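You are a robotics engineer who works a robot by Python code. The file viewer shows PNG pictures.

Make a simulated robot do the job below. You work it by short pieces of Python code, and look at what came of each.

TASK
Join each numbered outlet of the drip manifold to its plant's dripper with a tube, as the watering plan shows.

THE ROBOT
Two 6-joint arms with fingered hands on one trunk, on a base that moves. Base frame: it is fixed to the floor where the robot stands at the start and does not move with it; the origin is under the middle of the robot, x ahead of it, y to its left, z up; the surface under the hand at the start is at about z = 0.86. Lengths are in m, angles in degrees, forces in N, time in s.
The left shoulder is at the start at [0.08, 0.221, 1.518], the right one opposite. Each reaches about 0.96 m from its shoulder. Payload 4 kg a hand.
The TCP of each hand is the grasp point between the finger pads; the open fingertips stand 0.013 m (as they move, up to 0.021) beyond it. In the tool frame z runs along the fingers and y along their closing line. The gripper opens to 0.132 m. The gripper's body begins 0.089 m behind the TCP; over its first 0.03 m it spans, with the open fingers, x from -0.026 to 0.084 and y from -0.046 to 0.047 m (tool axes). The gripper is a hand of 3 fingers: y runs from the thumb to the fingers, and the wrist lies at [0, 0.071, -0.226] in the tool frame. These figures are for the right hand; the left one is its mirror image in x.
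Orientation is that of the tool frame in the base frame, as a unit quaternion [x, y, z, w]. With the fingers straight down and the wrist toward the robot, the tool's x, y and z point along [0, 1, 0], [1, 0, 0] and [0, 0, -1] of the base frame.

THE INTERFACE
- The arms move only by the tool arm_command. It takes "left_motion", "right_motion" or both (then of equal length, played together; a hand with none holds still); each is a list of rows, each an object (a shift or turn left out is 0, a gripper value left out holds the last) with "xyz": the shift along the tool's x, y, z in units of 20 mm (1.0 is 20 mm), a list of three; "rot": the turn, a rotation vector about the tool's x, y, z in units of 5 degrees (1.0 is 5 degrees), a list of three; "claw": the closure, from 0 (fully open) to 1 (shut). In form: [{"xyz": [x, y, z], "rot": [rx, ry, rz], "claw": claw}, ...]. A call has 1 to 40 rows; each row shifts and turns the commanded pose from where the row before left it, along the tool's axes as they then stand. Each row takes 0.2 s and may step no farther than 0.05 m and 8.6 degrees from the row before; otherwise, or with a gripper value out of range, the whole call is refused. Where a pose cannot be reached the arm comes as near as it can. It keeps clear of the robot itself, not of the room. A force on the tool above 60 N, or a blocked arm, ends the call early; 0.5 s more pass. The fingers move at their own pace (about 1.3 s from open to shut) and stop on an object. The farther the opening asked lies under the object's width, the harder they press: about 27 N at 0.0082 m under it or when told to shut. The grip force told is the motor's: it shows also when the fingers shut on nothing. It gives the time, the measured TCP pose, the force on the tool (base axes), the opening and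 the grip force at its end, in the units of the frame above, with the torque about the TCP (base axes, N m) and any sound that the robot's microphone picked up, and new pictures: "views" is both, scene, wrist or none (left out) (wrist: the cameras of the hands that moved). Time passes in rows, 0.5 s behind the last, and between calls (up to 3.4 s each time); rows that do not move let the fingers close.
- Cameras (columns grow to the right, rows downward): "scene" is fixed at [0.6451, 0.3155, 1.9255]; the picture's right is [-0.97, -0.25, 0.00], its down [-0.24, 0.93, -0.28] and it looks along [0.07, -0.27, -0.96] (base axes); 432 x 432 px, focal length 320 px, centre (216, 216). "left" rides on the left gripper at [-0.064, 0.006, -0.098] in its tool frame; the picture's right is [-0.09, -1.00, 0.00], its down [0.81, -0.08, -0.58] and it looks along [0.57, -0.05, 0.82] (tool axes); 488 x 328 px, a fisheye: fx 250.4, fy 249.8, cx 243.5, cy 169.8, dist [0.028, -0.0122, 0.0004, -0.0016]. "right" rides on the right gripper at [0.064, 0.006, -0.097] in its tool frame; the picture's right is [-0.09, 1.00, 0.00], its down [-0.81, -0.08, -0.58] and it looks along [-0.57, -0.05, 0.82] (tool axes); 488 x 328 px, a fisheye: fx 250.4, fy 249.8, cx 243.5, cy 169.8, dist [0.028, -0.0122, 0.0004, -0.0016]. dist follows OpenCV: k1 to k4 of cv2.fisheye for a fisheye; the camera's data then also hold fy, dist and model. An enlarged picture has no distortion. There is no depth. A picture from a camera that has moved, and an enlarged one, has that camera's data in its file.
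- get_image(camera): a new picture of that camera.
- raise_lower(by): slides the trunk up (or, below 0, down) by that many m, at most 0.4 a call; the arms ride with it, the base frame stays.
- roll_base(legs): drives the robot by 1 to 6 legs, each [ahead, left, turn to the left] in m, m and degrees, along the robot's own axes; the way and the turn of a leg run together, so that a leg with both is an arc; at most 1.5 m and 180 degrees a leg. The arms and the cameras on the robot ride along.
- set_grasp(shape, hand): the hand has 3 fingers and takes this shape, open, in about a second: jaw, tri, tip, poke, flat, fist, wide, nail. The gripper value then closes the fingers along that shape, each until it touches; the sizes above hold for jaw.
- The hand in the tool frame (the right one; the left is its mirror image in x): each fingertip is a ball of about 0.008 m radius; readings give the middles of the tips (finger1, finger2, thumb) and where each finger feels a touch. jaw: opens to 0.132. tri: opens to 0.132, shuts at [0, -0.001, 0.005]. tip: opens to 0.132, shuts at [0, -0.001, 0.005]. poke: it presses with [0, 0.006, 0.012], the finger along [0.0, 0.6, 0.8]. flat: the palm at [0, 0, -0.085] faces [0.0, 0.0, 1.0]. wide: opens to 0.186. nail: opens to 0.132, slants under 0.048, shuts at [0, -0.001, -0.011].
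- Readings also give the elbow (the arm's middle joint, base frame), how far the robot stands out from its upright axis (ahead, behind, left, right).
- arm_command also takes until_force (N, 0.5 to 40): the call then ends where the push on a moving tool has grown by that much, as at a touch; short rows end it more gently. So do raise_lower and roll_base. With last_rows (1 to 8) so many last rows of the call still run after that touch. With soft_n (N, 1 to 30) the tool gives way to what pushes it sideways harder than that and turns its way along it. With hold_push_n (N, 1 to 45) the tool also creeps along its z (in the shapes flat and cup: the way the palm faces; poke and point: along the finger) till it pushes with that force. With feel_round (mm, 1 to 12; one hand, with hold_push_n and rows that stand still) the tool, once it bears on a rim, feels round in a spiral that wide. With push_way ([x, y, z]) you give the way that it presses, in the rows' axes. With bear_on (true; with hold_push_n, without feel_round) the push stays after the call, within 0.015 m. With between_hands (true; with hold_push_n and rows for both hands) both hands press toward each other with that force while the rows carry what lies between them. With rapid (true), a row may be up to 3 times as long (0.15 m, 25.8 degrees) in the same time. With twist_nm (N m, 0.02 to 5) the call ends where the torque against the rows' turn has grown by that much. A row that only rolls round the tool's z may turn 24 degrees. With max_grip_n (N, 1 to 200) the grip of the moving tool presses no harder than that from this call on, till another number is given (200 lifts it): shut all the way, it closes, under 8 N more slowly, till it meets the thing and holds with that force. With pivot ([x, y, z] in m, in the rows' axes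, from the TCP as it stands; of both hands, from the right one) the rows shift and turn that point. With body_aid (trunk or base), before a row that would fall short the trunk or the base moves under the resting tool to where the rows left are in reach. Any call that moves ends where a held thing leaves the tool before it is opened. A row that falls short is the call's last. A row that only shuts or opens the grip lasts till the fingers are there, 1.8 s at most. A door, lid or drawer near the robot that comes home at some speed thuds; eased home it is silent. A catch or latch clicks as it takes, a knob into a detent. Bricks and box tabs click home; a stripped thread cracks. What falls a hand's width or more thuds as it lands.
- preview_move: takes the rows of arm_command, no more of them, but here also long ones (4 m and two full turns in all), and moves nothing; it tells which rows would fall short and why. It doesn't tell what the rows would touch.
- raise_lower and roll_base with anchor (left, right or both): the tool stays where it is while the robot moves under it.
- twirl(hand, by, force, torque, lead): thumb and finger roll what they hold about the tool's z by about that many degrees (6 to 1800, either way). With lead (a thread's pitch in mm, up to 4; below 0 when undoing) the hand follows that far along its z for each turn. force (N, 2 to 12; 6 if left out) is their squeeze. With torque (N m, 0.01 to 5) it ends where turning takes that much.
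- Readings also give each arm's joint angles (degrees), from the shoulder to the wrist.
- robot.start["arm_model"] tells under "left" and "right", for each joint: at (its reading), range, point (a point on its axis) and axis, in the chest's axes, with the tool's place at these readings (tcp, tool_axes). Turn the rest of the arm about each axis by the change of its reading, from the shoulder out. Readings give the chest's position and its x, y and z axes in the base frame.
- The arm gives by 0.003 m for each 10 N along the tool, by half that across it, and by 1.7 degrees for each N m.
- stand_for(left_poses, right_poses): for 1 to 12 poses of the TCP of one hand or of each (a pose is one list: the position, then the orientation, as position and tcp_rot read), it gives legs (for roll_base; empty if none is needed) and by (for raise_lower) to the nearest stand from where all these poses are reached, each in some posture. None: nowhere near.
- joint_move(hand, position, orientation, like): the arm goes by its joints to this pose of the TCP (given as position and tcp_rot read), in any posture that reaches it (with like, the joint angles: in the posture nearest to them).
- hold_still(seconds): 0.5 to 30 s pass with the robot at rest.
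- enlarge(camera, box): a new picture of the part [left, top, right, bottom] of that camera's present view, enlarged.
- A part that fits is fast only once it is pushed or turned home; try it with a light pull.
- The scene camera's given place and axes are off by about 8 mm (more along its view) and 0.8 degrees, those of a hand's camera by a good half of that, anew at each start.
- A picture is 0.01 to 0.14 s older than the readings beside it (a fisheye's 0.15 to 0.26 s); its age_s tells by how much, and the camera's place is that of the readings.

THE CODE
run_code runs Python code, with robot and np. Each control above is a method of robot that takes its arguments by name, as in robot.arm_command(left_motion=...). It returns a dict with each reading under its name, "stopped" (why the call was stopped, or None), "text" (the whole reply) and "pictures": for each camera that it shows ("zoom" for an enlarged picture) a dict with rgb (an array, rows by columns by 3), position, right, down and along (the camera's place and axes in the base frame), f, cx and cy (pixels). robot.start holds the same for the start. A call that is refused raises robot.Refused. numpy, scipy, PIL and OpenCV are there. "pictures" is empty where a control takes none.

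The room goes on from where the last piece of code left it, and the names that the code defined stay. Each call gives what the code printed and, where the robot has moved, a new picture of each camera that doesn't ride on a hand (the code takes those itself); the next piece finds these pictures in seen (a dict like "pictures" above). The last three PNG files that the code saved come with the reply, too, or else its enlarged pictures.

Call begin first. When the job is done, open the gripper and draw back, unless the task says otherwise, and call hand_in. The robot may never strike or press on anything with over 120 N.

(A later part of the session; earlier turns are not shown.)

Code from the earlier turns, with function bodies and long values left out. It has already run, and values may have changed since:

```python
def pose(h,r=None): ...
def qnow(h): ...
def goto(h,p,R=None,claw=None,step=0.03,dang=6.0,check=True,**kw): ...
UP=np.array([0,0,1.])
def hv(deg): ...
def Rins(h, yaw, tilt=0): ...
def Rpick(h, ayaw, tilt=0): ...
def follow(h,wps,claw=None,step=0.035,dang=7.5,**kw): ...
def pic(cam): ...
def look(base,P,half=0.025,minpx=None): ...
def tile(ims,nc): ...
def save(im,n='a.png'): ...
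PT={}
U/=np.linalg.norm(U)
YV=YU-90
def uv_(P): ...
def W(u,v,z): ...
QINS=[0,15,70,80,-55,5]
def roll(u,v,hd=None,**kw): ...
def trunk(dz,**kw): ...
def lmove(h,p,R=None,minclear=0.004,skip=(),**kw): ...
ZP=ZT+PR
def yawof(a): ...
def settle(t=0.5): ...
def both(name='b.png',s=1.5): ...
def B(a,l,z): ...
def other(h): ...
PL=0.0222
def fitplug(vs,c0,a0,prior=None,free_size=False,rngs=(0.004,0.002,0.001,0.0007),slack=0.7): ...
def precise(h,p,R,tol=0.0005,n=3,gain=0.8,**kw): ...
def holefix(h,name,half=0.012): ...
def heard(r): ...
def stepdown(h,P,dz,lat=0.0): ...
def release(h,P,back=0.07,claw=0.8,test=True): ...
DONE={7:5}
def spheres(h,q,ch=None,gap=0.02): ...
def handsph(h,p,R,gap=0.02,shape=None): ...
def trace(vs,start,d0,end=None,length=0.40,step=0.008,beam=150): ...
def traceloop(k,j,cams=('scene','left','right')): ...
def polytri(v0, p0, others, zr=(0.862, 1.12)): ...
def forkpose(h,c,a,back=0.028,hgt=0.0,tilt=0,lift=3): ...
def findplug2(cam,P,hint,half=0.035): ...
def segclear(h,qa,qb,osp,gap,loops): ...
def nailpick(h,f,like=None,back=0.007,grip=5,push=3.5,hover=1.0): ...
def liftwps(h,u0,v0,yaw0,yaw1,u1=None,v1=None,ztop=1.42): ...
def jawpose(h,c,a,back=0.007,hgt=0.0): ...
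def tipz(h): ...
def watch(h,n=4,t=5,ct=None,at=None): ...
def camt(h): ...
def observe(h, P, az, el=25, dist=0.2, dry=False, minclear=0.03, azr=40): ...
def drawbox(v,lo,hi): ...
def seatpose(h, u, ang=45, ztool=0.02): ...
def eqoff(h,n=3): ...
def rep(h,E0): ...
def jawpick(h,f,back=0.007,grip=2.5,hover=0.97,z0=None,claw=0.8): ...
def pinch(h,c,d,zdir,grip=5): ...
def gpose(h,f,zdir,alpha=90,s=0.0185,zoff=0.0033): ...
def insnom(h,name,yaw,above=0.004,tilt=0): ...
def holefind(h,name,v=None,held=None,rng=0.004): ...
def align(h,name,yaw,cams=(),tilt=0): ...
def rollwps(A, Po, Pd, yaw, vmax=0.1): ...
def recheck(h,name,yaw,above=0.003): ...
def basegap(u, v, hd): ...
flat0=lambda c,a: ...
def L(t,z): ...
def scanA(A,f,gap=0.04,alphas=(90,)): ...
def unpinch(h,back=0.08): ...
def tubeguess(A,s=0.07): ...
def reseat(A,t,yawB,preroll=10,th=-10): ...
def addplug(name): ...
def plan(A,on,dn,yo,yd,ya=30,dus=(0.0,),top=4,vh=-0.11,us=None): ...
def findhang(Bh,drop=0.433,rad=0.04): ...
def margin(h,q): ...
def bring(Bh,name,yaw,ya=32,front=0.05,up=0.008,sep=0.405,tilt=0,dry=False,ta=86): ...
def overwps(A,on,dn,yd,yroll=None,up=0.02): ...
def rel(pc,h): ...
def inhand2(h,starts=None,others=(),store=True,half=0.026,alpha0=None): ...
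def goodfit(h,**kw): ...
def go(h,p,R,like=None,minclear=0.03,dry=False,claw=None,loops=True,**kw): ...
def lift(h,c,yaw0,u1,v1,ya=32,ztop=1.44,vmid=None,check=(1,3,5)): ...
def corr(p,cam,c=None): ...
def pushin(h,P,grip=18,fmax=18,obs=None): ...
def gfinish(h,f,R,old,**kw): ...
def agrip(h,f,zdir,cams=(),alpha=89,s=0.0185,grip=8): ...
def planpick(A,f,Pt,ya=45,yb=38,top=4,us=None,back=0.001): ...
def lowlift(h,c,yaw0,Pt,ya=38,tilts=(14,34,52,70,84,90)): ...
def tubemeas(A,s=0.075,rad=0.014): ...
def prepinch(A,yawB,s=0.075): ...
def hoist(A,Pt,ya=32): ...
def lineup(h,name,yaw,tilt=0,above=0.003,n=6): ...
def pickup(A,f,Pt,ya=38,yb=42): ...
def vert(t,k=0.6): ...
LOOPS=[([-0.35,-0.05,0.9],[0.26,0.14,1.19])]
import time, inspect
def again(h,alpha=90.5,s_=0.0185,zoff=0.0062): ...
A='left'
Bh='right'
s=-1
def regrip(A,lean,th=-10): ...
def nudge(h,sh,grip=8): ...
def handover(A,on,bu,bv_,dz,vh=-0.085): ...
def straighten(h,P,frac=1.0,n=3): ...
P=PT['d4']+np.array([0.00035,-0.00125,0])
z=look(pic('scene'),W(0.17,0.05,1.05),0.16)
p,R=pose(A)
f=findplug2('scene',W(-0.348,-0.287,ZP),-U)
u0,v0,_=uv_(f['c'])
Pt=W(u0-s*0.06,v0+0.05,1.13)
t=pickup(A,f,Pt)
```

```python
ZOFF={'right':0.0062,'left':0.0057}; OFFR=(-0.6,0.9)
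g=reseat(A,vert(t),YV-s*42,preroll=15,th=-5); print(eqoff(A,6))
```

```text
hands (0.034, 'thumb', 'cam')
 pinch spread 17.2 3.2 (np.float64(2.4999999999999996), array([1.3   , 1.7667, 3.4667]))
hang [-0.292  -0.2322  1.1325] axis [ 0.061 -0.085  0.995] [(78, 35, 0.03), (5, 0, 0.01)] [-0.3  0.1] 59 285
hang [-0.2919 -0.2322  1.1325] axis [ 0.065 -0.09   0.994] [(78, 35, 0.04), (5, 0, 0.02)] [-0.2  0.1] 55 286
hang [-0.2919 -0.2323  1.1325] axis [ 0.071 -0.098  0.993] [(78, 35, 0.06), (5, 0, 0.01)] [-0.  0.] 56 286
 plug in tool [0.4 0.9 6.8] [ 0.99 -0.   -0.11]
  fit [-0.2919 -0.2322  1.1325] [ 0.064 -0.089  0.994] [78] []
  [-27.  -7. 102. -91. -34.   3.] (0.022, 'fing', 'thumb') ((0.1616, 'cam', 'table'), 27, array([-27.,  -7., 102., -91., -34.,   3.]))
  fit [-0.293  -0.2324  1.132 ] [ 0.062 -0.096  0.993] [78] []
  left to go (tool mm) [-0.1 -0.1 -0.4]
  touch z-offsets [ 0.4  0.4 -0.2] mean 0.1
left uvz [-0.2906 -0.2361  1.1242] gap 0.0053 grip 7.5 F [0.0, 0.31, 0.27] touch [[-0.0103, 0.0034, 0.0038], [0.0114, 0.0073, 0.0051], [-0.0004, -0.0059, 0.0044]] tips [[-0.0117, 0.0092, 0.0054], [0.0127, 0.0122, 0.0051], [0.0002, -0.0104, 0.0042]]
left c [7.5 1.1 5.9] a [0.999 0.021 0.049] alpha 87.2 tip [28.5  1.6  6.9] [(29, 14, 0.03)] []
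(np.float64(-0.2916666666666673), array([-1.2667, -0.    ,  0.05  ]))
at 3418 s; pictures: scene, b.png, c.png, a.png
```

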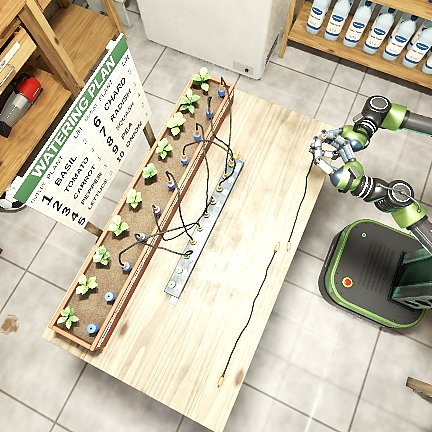

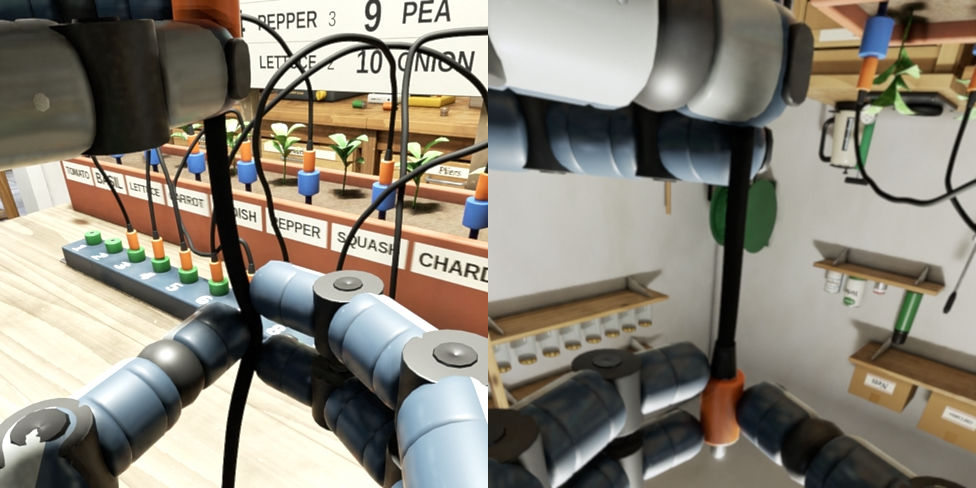

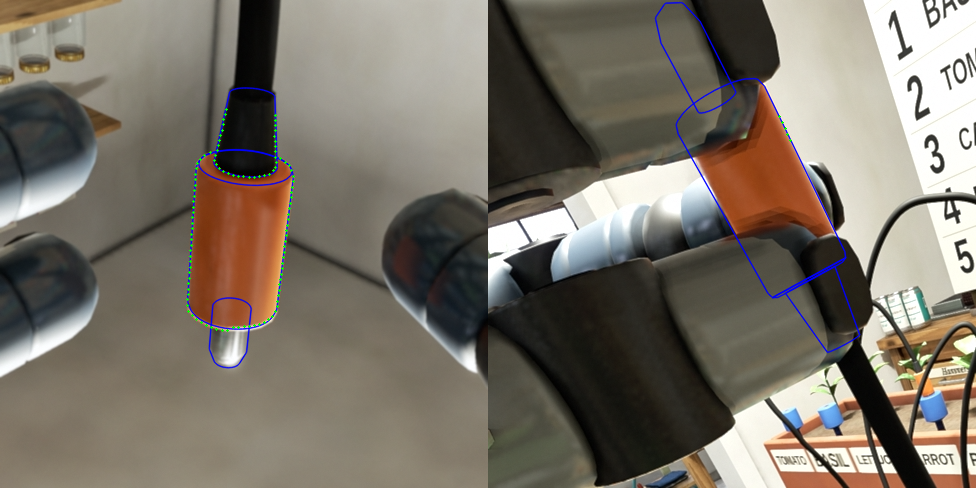

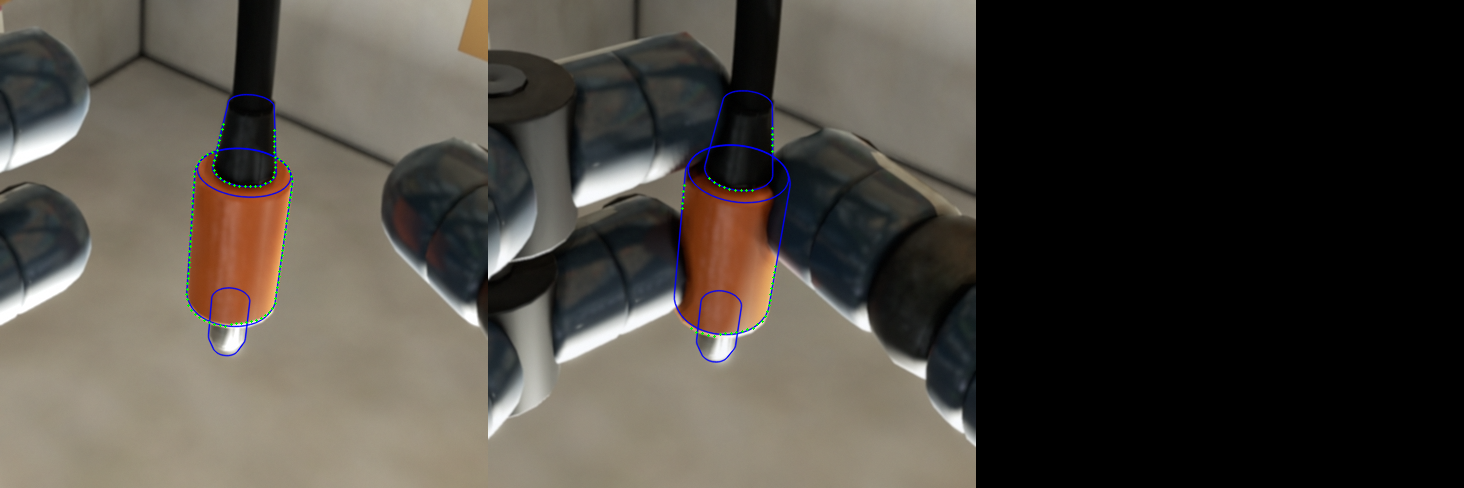

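```python
unpinch(Bh,0.07); settle(0.5); print(eqoff(A,4)); g=goodfit(A)
hoist(A,W(-0.23,-0.215,1.435))
LOOPS[:]=[([-0.44,-0.05,0.9],[0.26,0.16,1.19])]
out=plan(A,'o1','d2',3,-30,vh=-0.08)
```

```text
unpinch gaps (0.022, 'thumb', 'fing') (0.035, 'thumb', 'fing')
(np.float64(-0.43124999999999997), array([-1.225, -0.1  , -0.2  ]))
left c [7.7 1.1 6.1] a [0.999 0.021 0.045] alpha 87.4 tip [28.8  1.5  7.1] [(30, 14, 0.05)] []
right [  6  -3  85  98 -88   1] -> [ -4 -12  97  94 -48  -6] 6 vias, clear>= 0.011 range [-0.38 -0.31  0.97] [-0.31 -0.25  1.05]
((0.1828, 'cam', 'table'), 10, array([-17.,  19., 137., -26., -70., -81.]))
(np.float64(-0.39999999999999986), array([-1.6 ,  0.5 , -0.25]))
0.0 (23.6, 0.375, -0.69, -0.12, [[2, 2, 79, 98, -45, -12, 0.019], [-40, 35, 105, -56, -68, -60, 0.203], [10, -7, 100, 89, -65, 3, 0.081], [-47, 41, 117, -58, -81, -74, 0.229], [-9, 36, 44, 95, -62, -11, 0.105]])
0.0 (23.6, 0.475, -0.66, -0.12, [[18, 0, 82, 95, -61, -9, 0.019], [-50, 41, 93, -66, -71, -51, 0.223], [27, -6, 99, 90, -82, 3, 0.081], [-57, 46, 104, -69, -82, -65, 0.252], [-19, 35, 46, 97, -51, -11, 0.105]])
0.0 (23.4, 0.325, -0.69, -0.12, [[-6, 2, 79, 101, -38, -14, 0.019], [-35, 32, 111, -50, -68, -65, 0.191], [1, -8, 100, 88, -56, 3, 0.081], [-42, 39, 124, -52, -82, -79, 0.216], [-4, 35, 46, 94, -66, -9, 0.105]])
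0.0 (23.1, 0.425, -0.66, -0.12, [[10, -2, 84, 96, -53, -10, 0.019], [-46, 37, 102, -62, -71, -57, 0.204], [19, -9, 102, 89, -74, 3, 0.081], [-54, 43, 113, -65, -82, -71, 0.234], [-14, 32, 52, 94, -56, -8, 0.105]])
at 3440 s; pictures: scene, 5335_zoom.png
```

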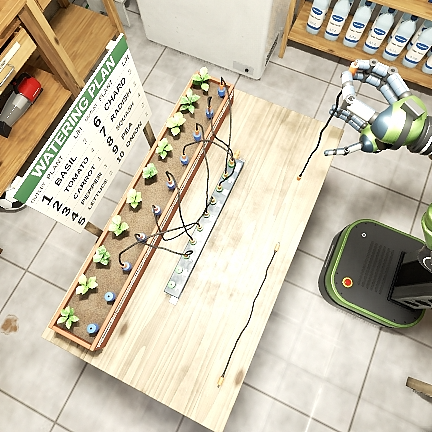

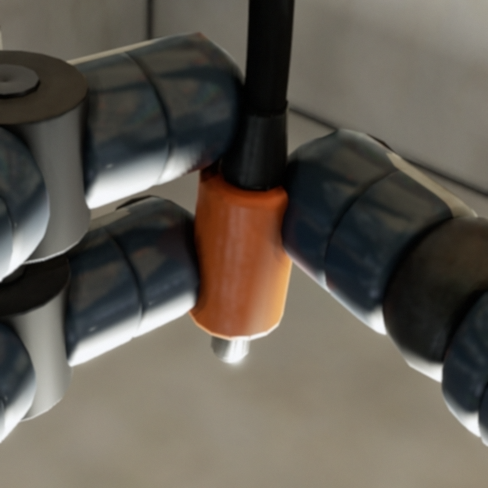

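```python
f=handover(A,'o1',0.41,-0.675,-0.11)
```

```text
base [ 0.427 -0.837 -0.031 -9.6  ]
clear (0.1549, 'palm', 'table', 'right') hands (0.156, 'elbow', 'elbow') margin 11 rows 24 [-52.  41. 113. -61. -79. -69.] [ 29. -13. 106.  90. -83.   4.]
base [  0.409  -0.678  -0.031 -10.6  ]
[ 0.2035 -0.0886  1.4356] [ 0.1654 -0.1386  1.0186] [-52.5  41.  114.  -62.3 -79.2 -69.6] [ 29.2 -13.4 107.1  89.8 -83.9   3.8] (np.float64(-0.2249999999999997), array([-0.2   , -0.3667, -0.1667]))
hang [ 0.2113 -0.0954  1.0051] axis [-0.015 -0.013 -1.   ] [(76, 34, 0.07), (62, 25, 0.02)] [ 0.1 -0.3] 44 341
at 3469 s; pictures: scene, b.png
```

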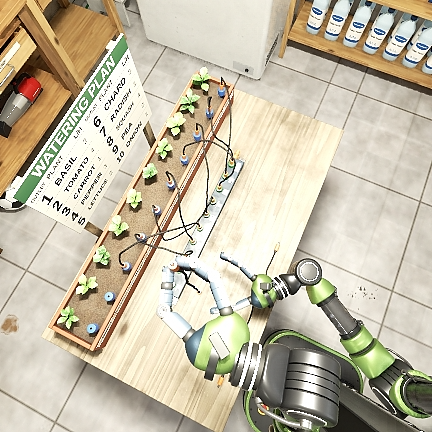

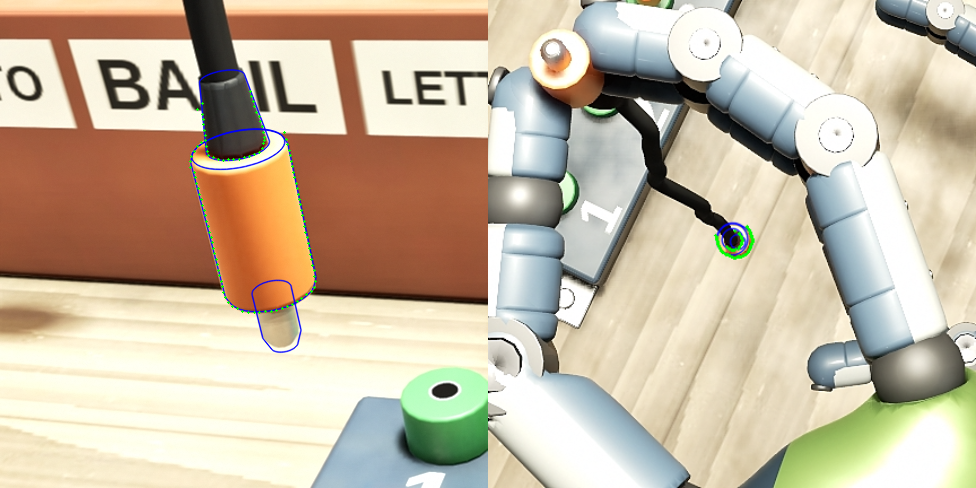

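```python
ZOFF['right']=0.0067; OFFR=(-0.3,1.1)
g=agrip(Bh,f,hv(YV-s*12),alpha=90.5); print(eqoff(Bh,6),eqoff(A,6))
```

```text
right [ 29 -13 107  90 -84   4] -> [ 28 -16 109  89 -81   3] 0 vias, clear>= 0.03 range [ 0.17 -0.15  1.01] [ 0.17 -0.15  1.01]
  fit [ 0.2112 -0.0946  1.0038] [-0.012 -0.025 -1.   ] [72] []
  fit [ 0.2115 -0.0943  1.003 ] [-0.011 -0.045 -0.999] [78] []
  left to go (tool mm) [-1.4 -0.1  0.5]
  fit [ 0.2106 -0.0949  1.0049] [-0.013 -0.047 -0.999] [78] []
  left to go (tool mm) [ 0.3 -0.   0.3]
  touch z-offsets [ 0.6  0.1 -0. ] mean 0.2
right uvz [ 0.2093 -0.1014  1.0122] gap 0.0083 grip 8.2 F [0.08, 0.14, -0.29] touch [[0.0105, 0.0054, 0.0043], [-0.0114, 0.0073, 0.0049], [-0.0001, -0.0057, 0.0037]] tips [[0.0121, 0.0102, 0.0046], [-0.0121, 0.0136, 0.0047], [0.0, -0.0116, 0.0043]]
right c [-6.6  0.7  6.1] a [-0.998 -0.067 -0.011] alpha 90.6 tip [-27.7  -0.7   5.9] [(28, 20, 0.05)] []
(np.float64(0.07500000000000064), array([ 0.1833,  0.2833, -0.0833])) (np.float64(-0.22916666666666657), array([-0.3   , -0.15  , -0.2333]))
at 3490 s; pictures: scene, a.png
```

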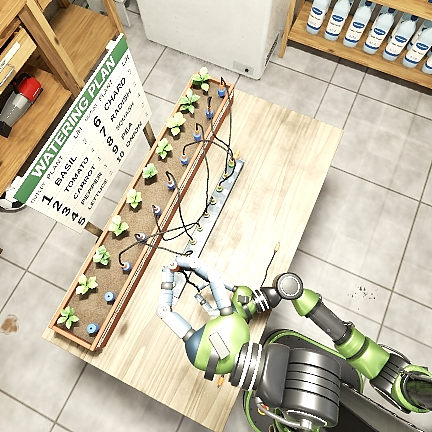

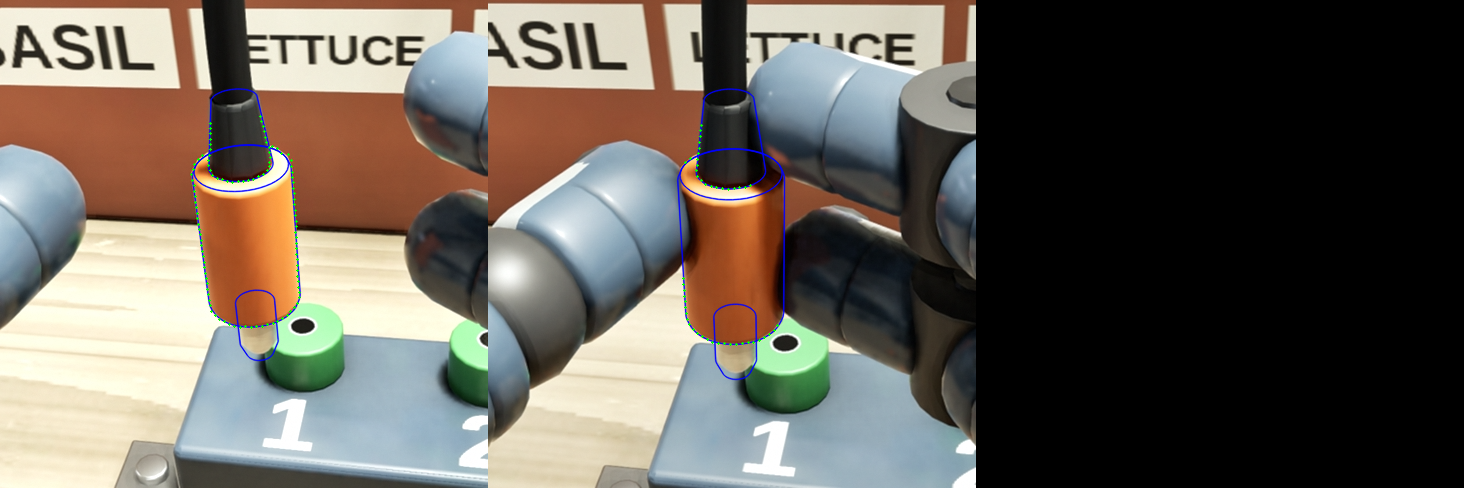

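```python
lmove(A,pose(Bh)[0]+UP*0.412,Rpick(A,YV+s*32,88),step=0.008)
bring(Bh,'o1',0,ya=32,ta=88); settle(0.7)
P=lineup(Bh,'o1',0); print(eqoff(Bh),eqoff(A),qnow(Bh))
```

```text
clear (0.0123, 'fing', 'manifold', 'right') hands (0.158, 'elbow', 'elbow') margin 17 rows 18 [-43.  33. 104. -58. -66. -56.] [  4.  -0.  81.  96. -45. -14.]
right c [-6.6  0.8  6.3] a [-0.998 -0.063  0.005] alpha 89.7 tip [-27.7  -0.6   6.4] [(30, 21, 0.06)] []
  hole o1 [-0.5 -0.1] 0.99
  tip over hole [2.3 0.9 4.8] lean 0.9
right c [-6.7  0.8  6.3] a [-0.998 -0.064  0.003] alpha 89.9 tip [-27.7  -0.6   6.3] [(31, 21, 0.06)] []
  hole o1 [ 0.3 -0.4] 0.99
  tip over hole [0.  0.4 4.5] lean 0.8
(np.float64(-0.11666666666666639), array([ 0.3333,  0.2   , -0.5   ])) (np.float64(-0.6666666666666666), array([-1.5   , -0.2333, -0.4667])) [  4.6  -0.9  81.6  96.7 -45.4 -14.6]
at 3500 s; pictures: scene, a.png
```

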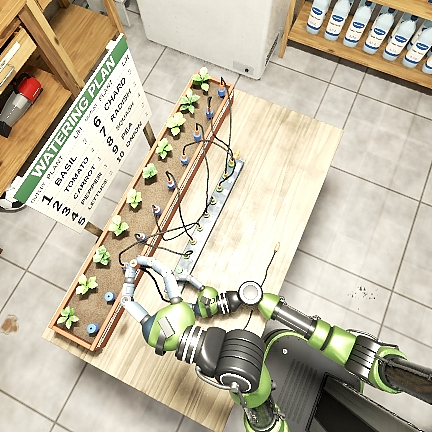

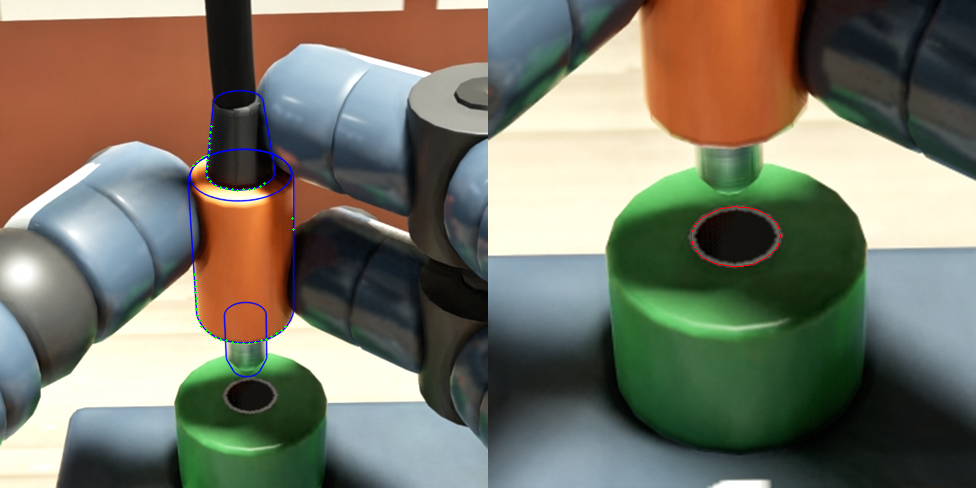

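```python
ok=pushin(Bh,P,fmax=16); print(eqoff(Bh),eqoff(A))
if ok:
    release(Bh,P,back=0.06,claw=0.8); addplug('o1')
    lmove(Bh,W(0.17,-0.12,1.0),Rins('right',YV+20,0),step=0.012,claw=0.4,max_grip_n=200)
    wps=overwps(A,'o1','d2',30,33)
```

```text
heard: snap
2.3:0.0 0.8:-0.0 0.5:0.0 -1.3:-0.2 -3.2:1.2 -4.4:1.7 -3.9:3.2 -7.4:4.4 -6.2:5.0 -6.5:6.0 -7.5:8.5 -8.7:10.0 -8.8:11.8 -12.8:8.9 [0.6 0.6 8.9]
SNAP
(np.float64(0.09166666666666656), array([-0.4   , -0.1667,  0.4667])) (np.float64(-0.3916666666666662), array([-1.2667, -0.2333, -0.0333]))
   [  0.8   0.3 -12.7] [0.43 0.77 5.02] 18.1
   [  0.7   0.3 -12.6] [0.31 0.62 2.94] 17.9
   [  0.6   0.1 -12.2] [1.27 1.04 0.09] 18.2
   [  1.    0.3 -11.7] [ 0.43  1.27 -0.61] 18.1
   [ 0.6 -0.4 -8.1] [ 0.23  1.45 -3.14] 18.0
pull -3.14 moved 4.7
right uvz [ 0.2267 -0.0655  0.924 ] gap 0.0281 grip 0.1 F [-0.2, -0.3, -0.5] touch None tips [[0.0124, 0.0216, 0.0051], [-0.0125, 0.022, 0.0056], [-0.0001, -0.0234, 0.0037]]
[0.2683 0.0417 1.3129] [-34.  35. 102. -37. -74. -41.] 0.0 0.381
[0.3114 0.0835 1.2769] [-25.  36.  98. -13. -79. -26.] 0.0 0.361
[0.3427 0.1    1.2269] [-17.  34.  94.  12. -79. -12.] 0.0 0.329
[0.3453 0.1    1.1769] [-14.  31.  88.  35. -74.  -0.] 0.0 0.286
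[0.3371 0.1    1.1269] [-12.  29.  78.  60. -66.   5.] 0.0 0.242
[0.341  0.1073 1.0754] [-11.  28.  66.  86. -58.   8.] 0.0 0.21
[0.331  0.1246 1.0404] [-12.  33.  52.  92. -58.  -2.] 0.0 0.193
((0.029, 'tip', 'd2'), 35, array([-12.,  33.,  52.,  92., -58.,  -2.]))
seated (0.0117, 'fing', 'd1') (0.0087, 'fing', 'd1') [-12.  35.  42.  96. -58. -11.]
at 3535 s; pictures: scene, b.png
```

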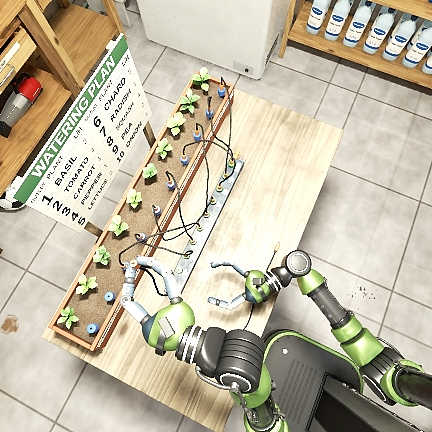

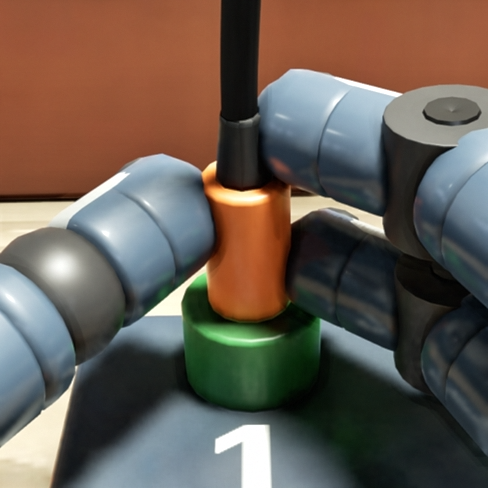

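```python
b=pic('right'); ims=[look(b,PT[n]+UP*0.008,0.025)['rgb'] for n in ('o1','o3','o4')]; save(tile(ims,3),'a.png')
def seatcheck(b,n):
    P0=PT[n]+UP*(PL/2); v=look(b,P0,0.025)
    f=fitplug([v],P0,-UP,prior=lambda c,aa:np.r_[(c-P0)[:2]/0.001,(aa+UP)/0.05],rngs=(0.003,0.002,0.001,0.0007)); return (f['c']-P0)*1000,f
for n in ('o1','o3','o4'):
    d,f_=seatcheck(b,n); print(n,np.round(d,1),f_['rms'])
```

```text
o1 [0.8 0.4 0.4] [(78, 33, 0.07)]
o3 [-0.1 -0.3  0.4] [(0, 5, None)]
o4 [ 0.  0. -0.] [(0, 0, None)]
at 3535 s; pictures: a.png
```

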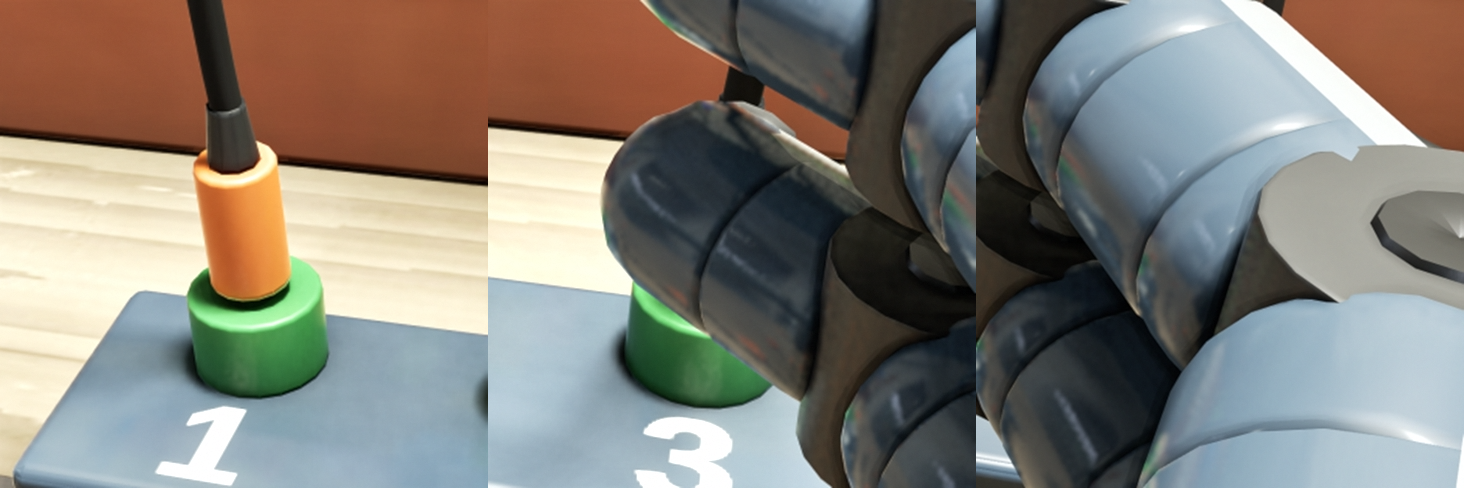

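```python
follow(A,wps,step=0.012,dang=4); settle(0.7); print(eqoff(A)); both('b.png')
P=lineup(A,'d2',-30); print(eqoff(A,4),qnow(A))
```

```text
(np.float64(-0.5749999999999996), array([-1.3   , -0.4667, -0.2667]))
left c [7.6 1.  6. ] a [0.999 0.017 0.037] alpha 87.9 tip [28.6  1.3  6.8] [(26, 15, 0.05)] []
  hole d2 [0.5 1.8] 0.99
  tip over hole [-0.2 -0.8 22.4] lean 0.6
left c [7.6 1.1 5.7] a [1.    0.02  0.019] alpha 88.9 tip [28.7  1.5  6.1] [(29, 13, 0.06)] []
  hole d2 [0.4 0.9] 0.99
  tip over hole [-0.3  0.2  1.3] lean 0.9
(np.float64(-0.39375000000000004), array([-1.825,  0.05 ,  0.1  ])) [-12.1  32.8  49.5  93.8 -57.7  -6.7]
at 3553 s; pictures: scene, b.png, a.png
```

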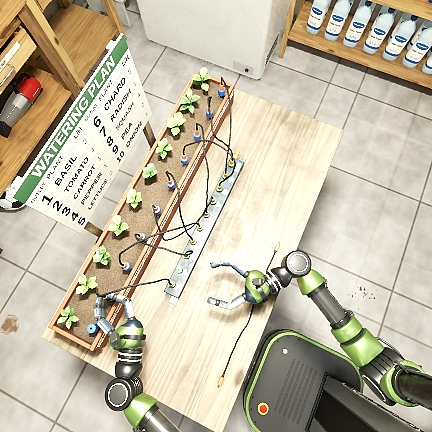

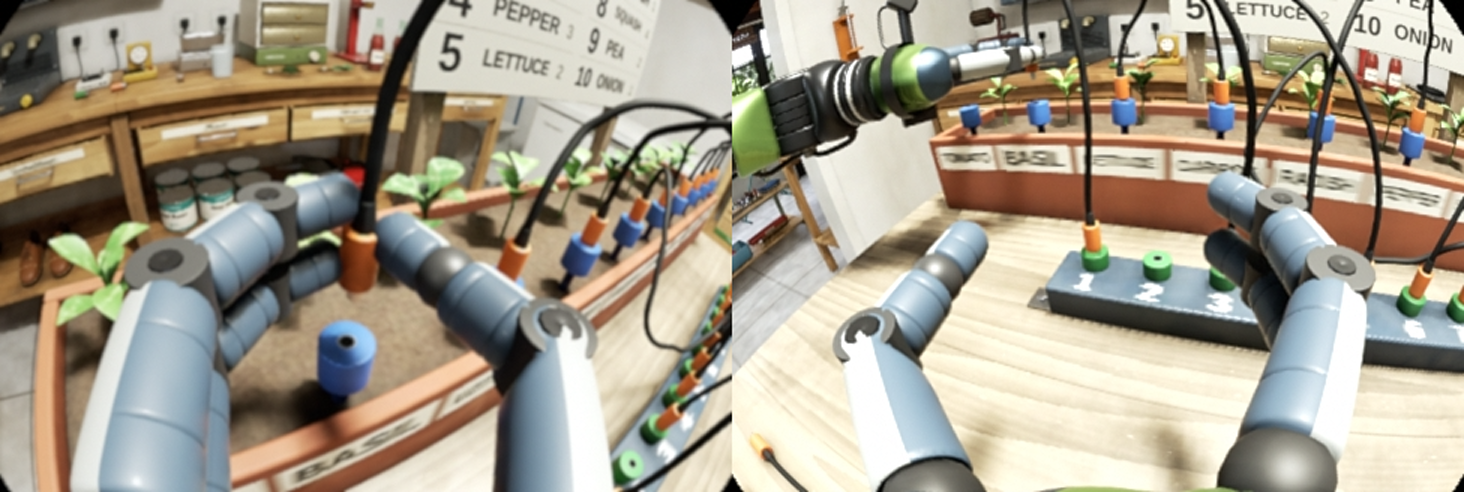

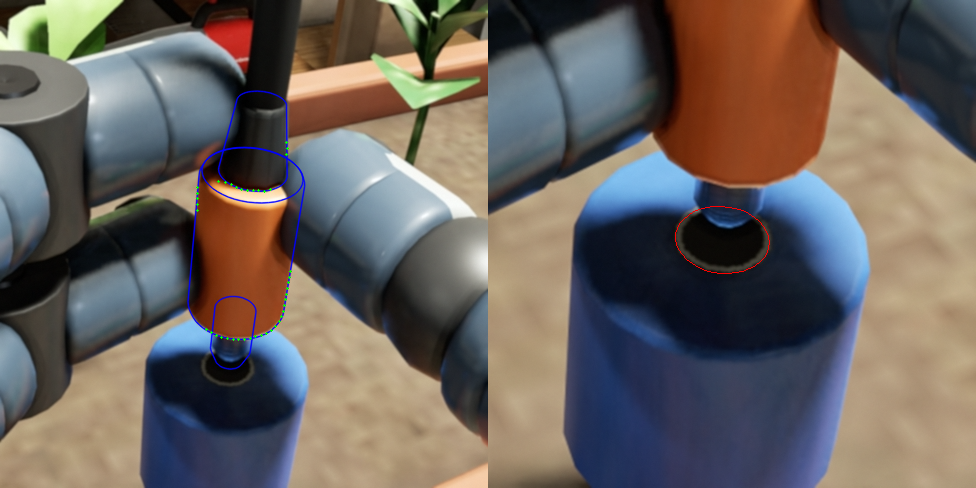

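```python
ok=pushin(A,P,fmax=15.5,obs='right'); print(eqoff(A))
```

```text
heard: snap
-1.5:0.2 -1.4:-0.2 -2.8:0.4 -3.3:1.6 -4.1:3.1 -5.6:4.3 -6.5:5.2 -7.0:7.7 -6.2:8.4 -6.6:10.3 -8.5:11.6 -8.9:13.0 -12.0:11.4 [ 1.3 -0.2 11.4]
SNAP
(np.float64(-0.016666666666666496), array([-2.3333,  0.2667,  1.    ]))
at 3571 s; pictures: scene, b.png
```

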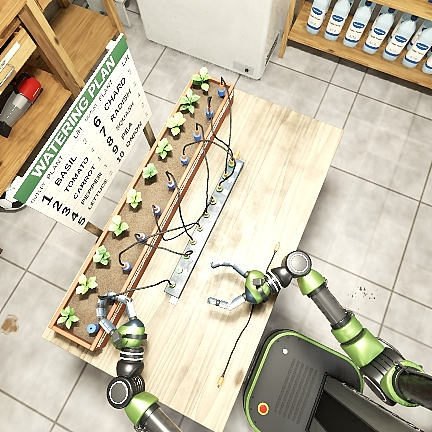

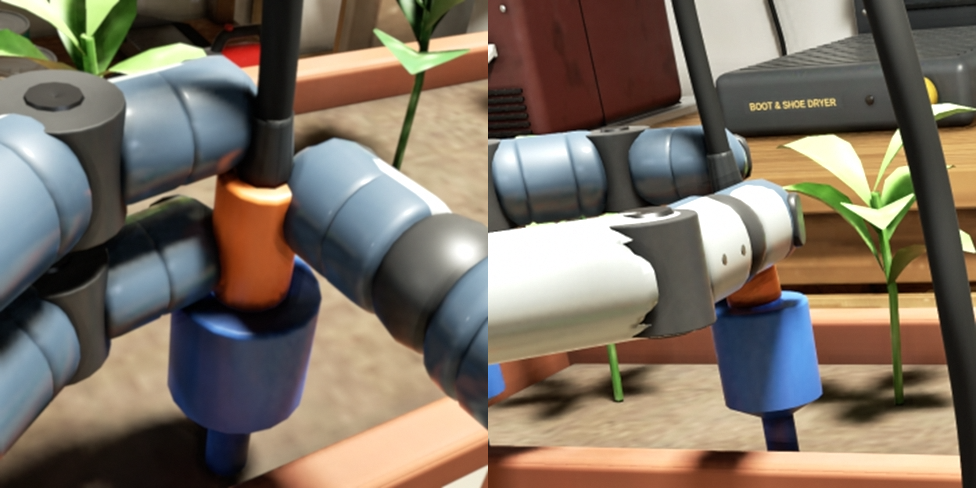

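```python
release(A,P,back=0.07,claw=0.8); DONE[1]=2; addplug('d2')
save(look(pic(A),PT['d2']+UP*0.008,0.03)['rgb'],'a.png')
p,R=pose(A); goto(A,p-R[:,2]*0.07+U*0.02+UP*0.02,R,step=0.012,until_force=4); lmove(A,W(0.48,-0.08,1.08),R,step=0.02)
LOOPS[:]=[([-0.44,-0.05,0.9],[0.36,0.16,1.19])]
roll(0.41,-0.825); trunk(-0.03)
f=findplug2('scene',W(-0.03,-0.255,ZP),-U); print(uv_(f['c']),yawof(f['a'])-YV,f['rms']); save(f['ims'][0],'b.png')
u0,v0,_=uv_(f['c']); Pt=W(u0-s*0.06,v0+0.03,1.13)
out=planpick(A,f,Pt,38,42)
```

```text
[ -0.1  -1.  -11.8] [ 0.19 -0.69  7.94] 18.2
   [ -0.3  -1.  -11.7] [ 1.59 -1.05  5.28] 17.6
   [ -0.4  -0.9 -11.6] [ 1.53 -1.14  2.88] 17.9
   [ -0.5  -0.8 -11.5] [ 1.57 -2.04  1.1 ] 17.8
   [ -0.8  -0.6 -11.3] [ 3.   -1.93 -2.21] 17.8
pull -2.21 moved 0.6
left uvz [0.3668 0.0626 1.0136] gap 0.0281 grip 0.1 F [0.4, -0.1, -0.9] touch None tips [[-0.0124, 0.0205, 0.0051], [0.0118, 0.0224, 0.0055], [-0.0009, -0.0224, 0.0041]]
base [  0.401  -0.824  -0.11  -10.1  ]
plug [-0.0283 -0.2544  0.8655] -89.9 [(76, 19, 0.0)]
[-0.0283 -0.2544  0.8655] -89.89547060710889 [(76, 19, 0.0)]
(24.7, 0.022, -0.84, 0.04, [[-32, 26, 46, -31, -41, -130, 0.185], [-32, 21, 71, -23, -59, -142, 0.286], [-22, -6, 92, -102, -25, 13, 0.232], [-4, 10, 62, 94, -79, -18, 0.138], [4, 0, 74, 91, -86, -16, 0.155]])
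(24.6, 0.022, -0.84, -0.02, [[-32, 22, 63, -25, -52, -138, 0.185], [-32, 21, 81, -21, -68, -146, 0.286], [-22, -6, 103, -80, -25, -11, 0.232], [-4, 7, 77, 91, -78, -7, 0.137], [4, -3, 88, 90, -86, -5, 0.153]])
(22.5, 0.022, -0.81, 0.04, [[-34, 20, 55, -30, -45, -130, 0.185], [-34, 17, 78, -24, -62, -141, 0.286], [-24, -10, 96, -101, -27, 13, 0.232], [-4, 5, 69, 93, -79, -17, 0.138], [5, -5, 79, 91, -87, -15, 0.155]])
(22.5, 0.022, -0.81, -0.08, [[-34, 17, 81, -23, -65, -142, 0.186], [-34, 19, 94, -21, -79, -149, 0.274], [-24, -10, 116, -63, -30, -30, 0.233], [-4, 1, 94, 89, -78, 5, 0.137], [5, -8, 103, 90, -87, 5, 0.153]])
at 3591 s; pictures: scene, a.png, b.png
```

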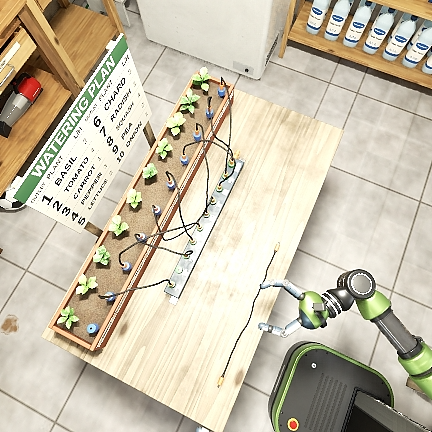

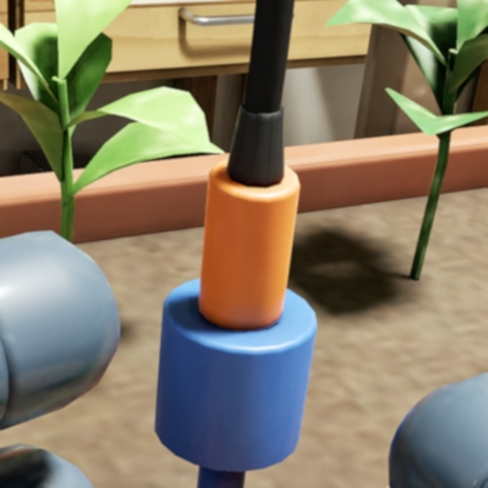

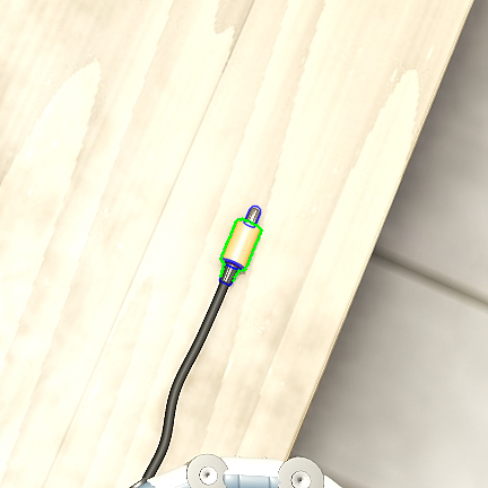

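```python
roll(0.022,-0.832)
go('right',B(0.57,-0.25,1.13),Rins('right',YV+30,0),like=QINS,claw=0.6)
t=pickup(A,f,Pt); save(tile(t['ims'],len(t['ims'])),'b.png')
```

```text
base [  0.029  -0.83   -0.03  -10.7  ]
right [ 29  -8  99  90 -89   1] -> [  32    1   97   92 -102    9] 0 vias, clear>= 0.03 range [-0.23 -0.27  1.09] [-0.21 -0.26  1.13]
left [  4  -4 109  85 -75  19] -> [ -32   20   84  -22  -70 -146] 0 vias, clear>= 0.03 range [-0.08 -0.27  0.97] [ 0.09 -0.22  1.16]
plug [-0.0268 -0.2547  0.8657] -90.3 [(78, 18, 0.08)]
tips [ 9.9  9.1 11. ] [-0.19, 0.52, 2.38]
offset 1.8416666666666663 [1.8    2.3    1.6333]
left c [1.8 1.1 8.2] a [ 0.994 -0.101 -0.034] alpha 92.0 tip [22.7 -1.   7.4] [(32, 12, 0.06)] []
((0.0201, 'tip', 'table'), 26, array([-29.,  -4., 108., -64., -36., -31.]))
1 2.2 [1.95 0.75 3.05]
3 2.1 [2.05 0.6  2.95]
5 2.5 [1.95 1.8  3.2 ]
(np.float64(2.0875), array([1.55, 2.  , 2.4 ]))
right [  32    0   98   92 -102    9] -> [  5  -3  89  90 -88  -4] 0 vias, clear>= 0.03 range [-0.2  -0.28  1.05] [-0.03 -0.26  1.12]
tube [ 0.0207 -0.2193  1.0753] [-0.07  0.04 -1.  ] 0.91
[ 0.0194 -0.2186  1.0553]
at 3636 s; pictures: scene, a.png, b.png
```

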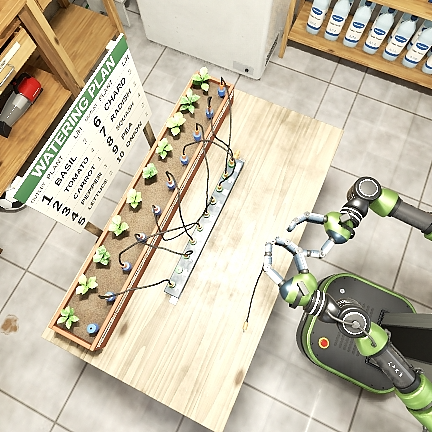

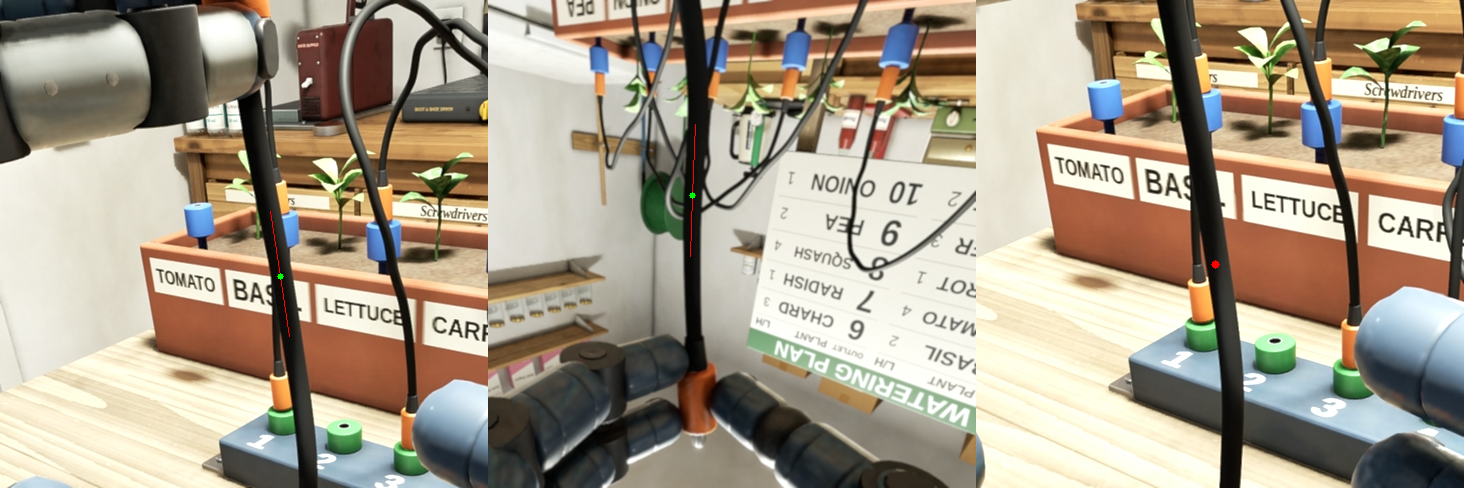

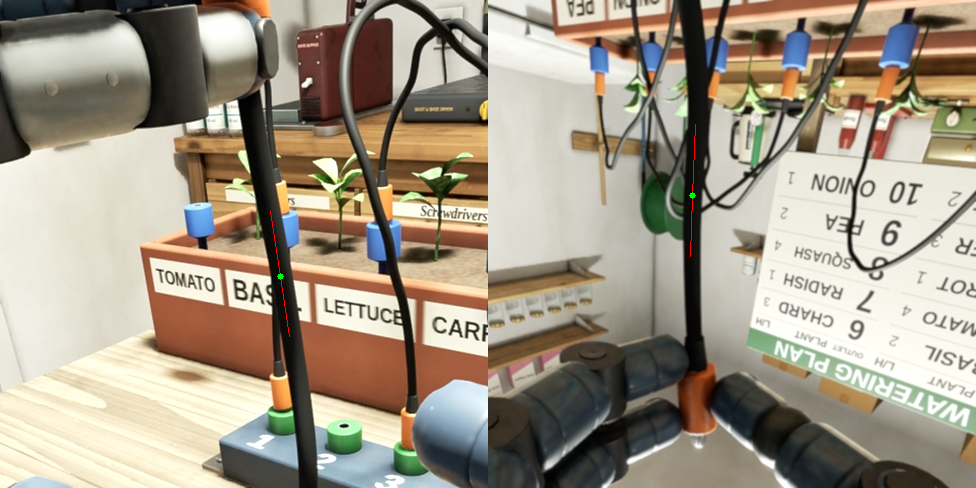

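```python
OFFR=(-0.6,0.9)
g=reseat(A,vert(t),YV-s*42,preroll=15,th=-5); print(eqoff(A,6))
```

```text
hands (0.036, 'thumb', 'cam')
 pinch spread 17.2 3.2 (np.float64(2.6416666666666666), array([1.6333, 2.6667, 3.1333]))
hang [ 0.029 -0.219  1.132] axis [ 0.201 -0.139  0.97 ] [(78, 30, 0.06), (6, 15, 0.15)] [-0.6  0.3] 65 292
hang [ 0.029 -0.219  1.132] axis [ 0.2   -0.137  0.97 ] [(78, 30, 0.05), (6, 15, 0.14)] [-0.2  0.8] 61 292
hang [ 0.0293 -0.2193  1.1318] axis [ 0.129 -0.044  0.991] [(78, 35, 0.03), (9, 0, 0.02)] [-0.8  0.3] 62 287
 plug in tool [1.5 0.2 7.4] [ 0.99 -0.08 -0.11]
  fit [ 0.0292 -0.219   1.132 ] [ 0.134 -0.047  0.99 ] [78] []
  [-27.  -7. 102. -85. -35.   1.] (0.026, 'fing', 'thumb') ((0.1618, 'cam', 'table'), 27, array([-27.,  -7., 102., -85., -35.,   1.]))
  fit [ 0.0296 -0.2194  1.1315] [ 0.136 -0.041  0.99 ] [78] []
  left to go (tool mm) [-0.5  0.3 -0.2]
  touch z-offsets [-2.2 -1.1 -1. ] mean -1.3
  touch z-offsets [1.1 0.7 1.3] mean 1.1
  touch z-offsets [-1.7 -1.2 -1.3] mean -1.4
  touch z-offsets [0.8 0.2 0.5] mean 0.5
left uvz [ 0.0318 -0.2243  1.1234] gap 0.0059 grip 7.6 F [0.01, -0.19, -0.64] touch [[-0.011, 0.0047, 0.006], [0.0113, 0.0063, 0.0059], [0.0, -0.0057, 0.0048]] tips [[-0.0122, 0.0117, 0.0046], [0.0115, 0.0131, 0.0056], [-0.0002, -0.0114, 0.0038]]
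left c [6.8 2.  7.7] a [ 0.999 -0.038  0.017] alpha 89.0 tip [27.9  1.2  8. ] [(31, 22, 0.1)] []
(np.float64(1.008333333333333), array([1.2167, 0.5167, 1.15  ]))
at 3732 s; pictures: scene, b.png, c.png, a.png
```

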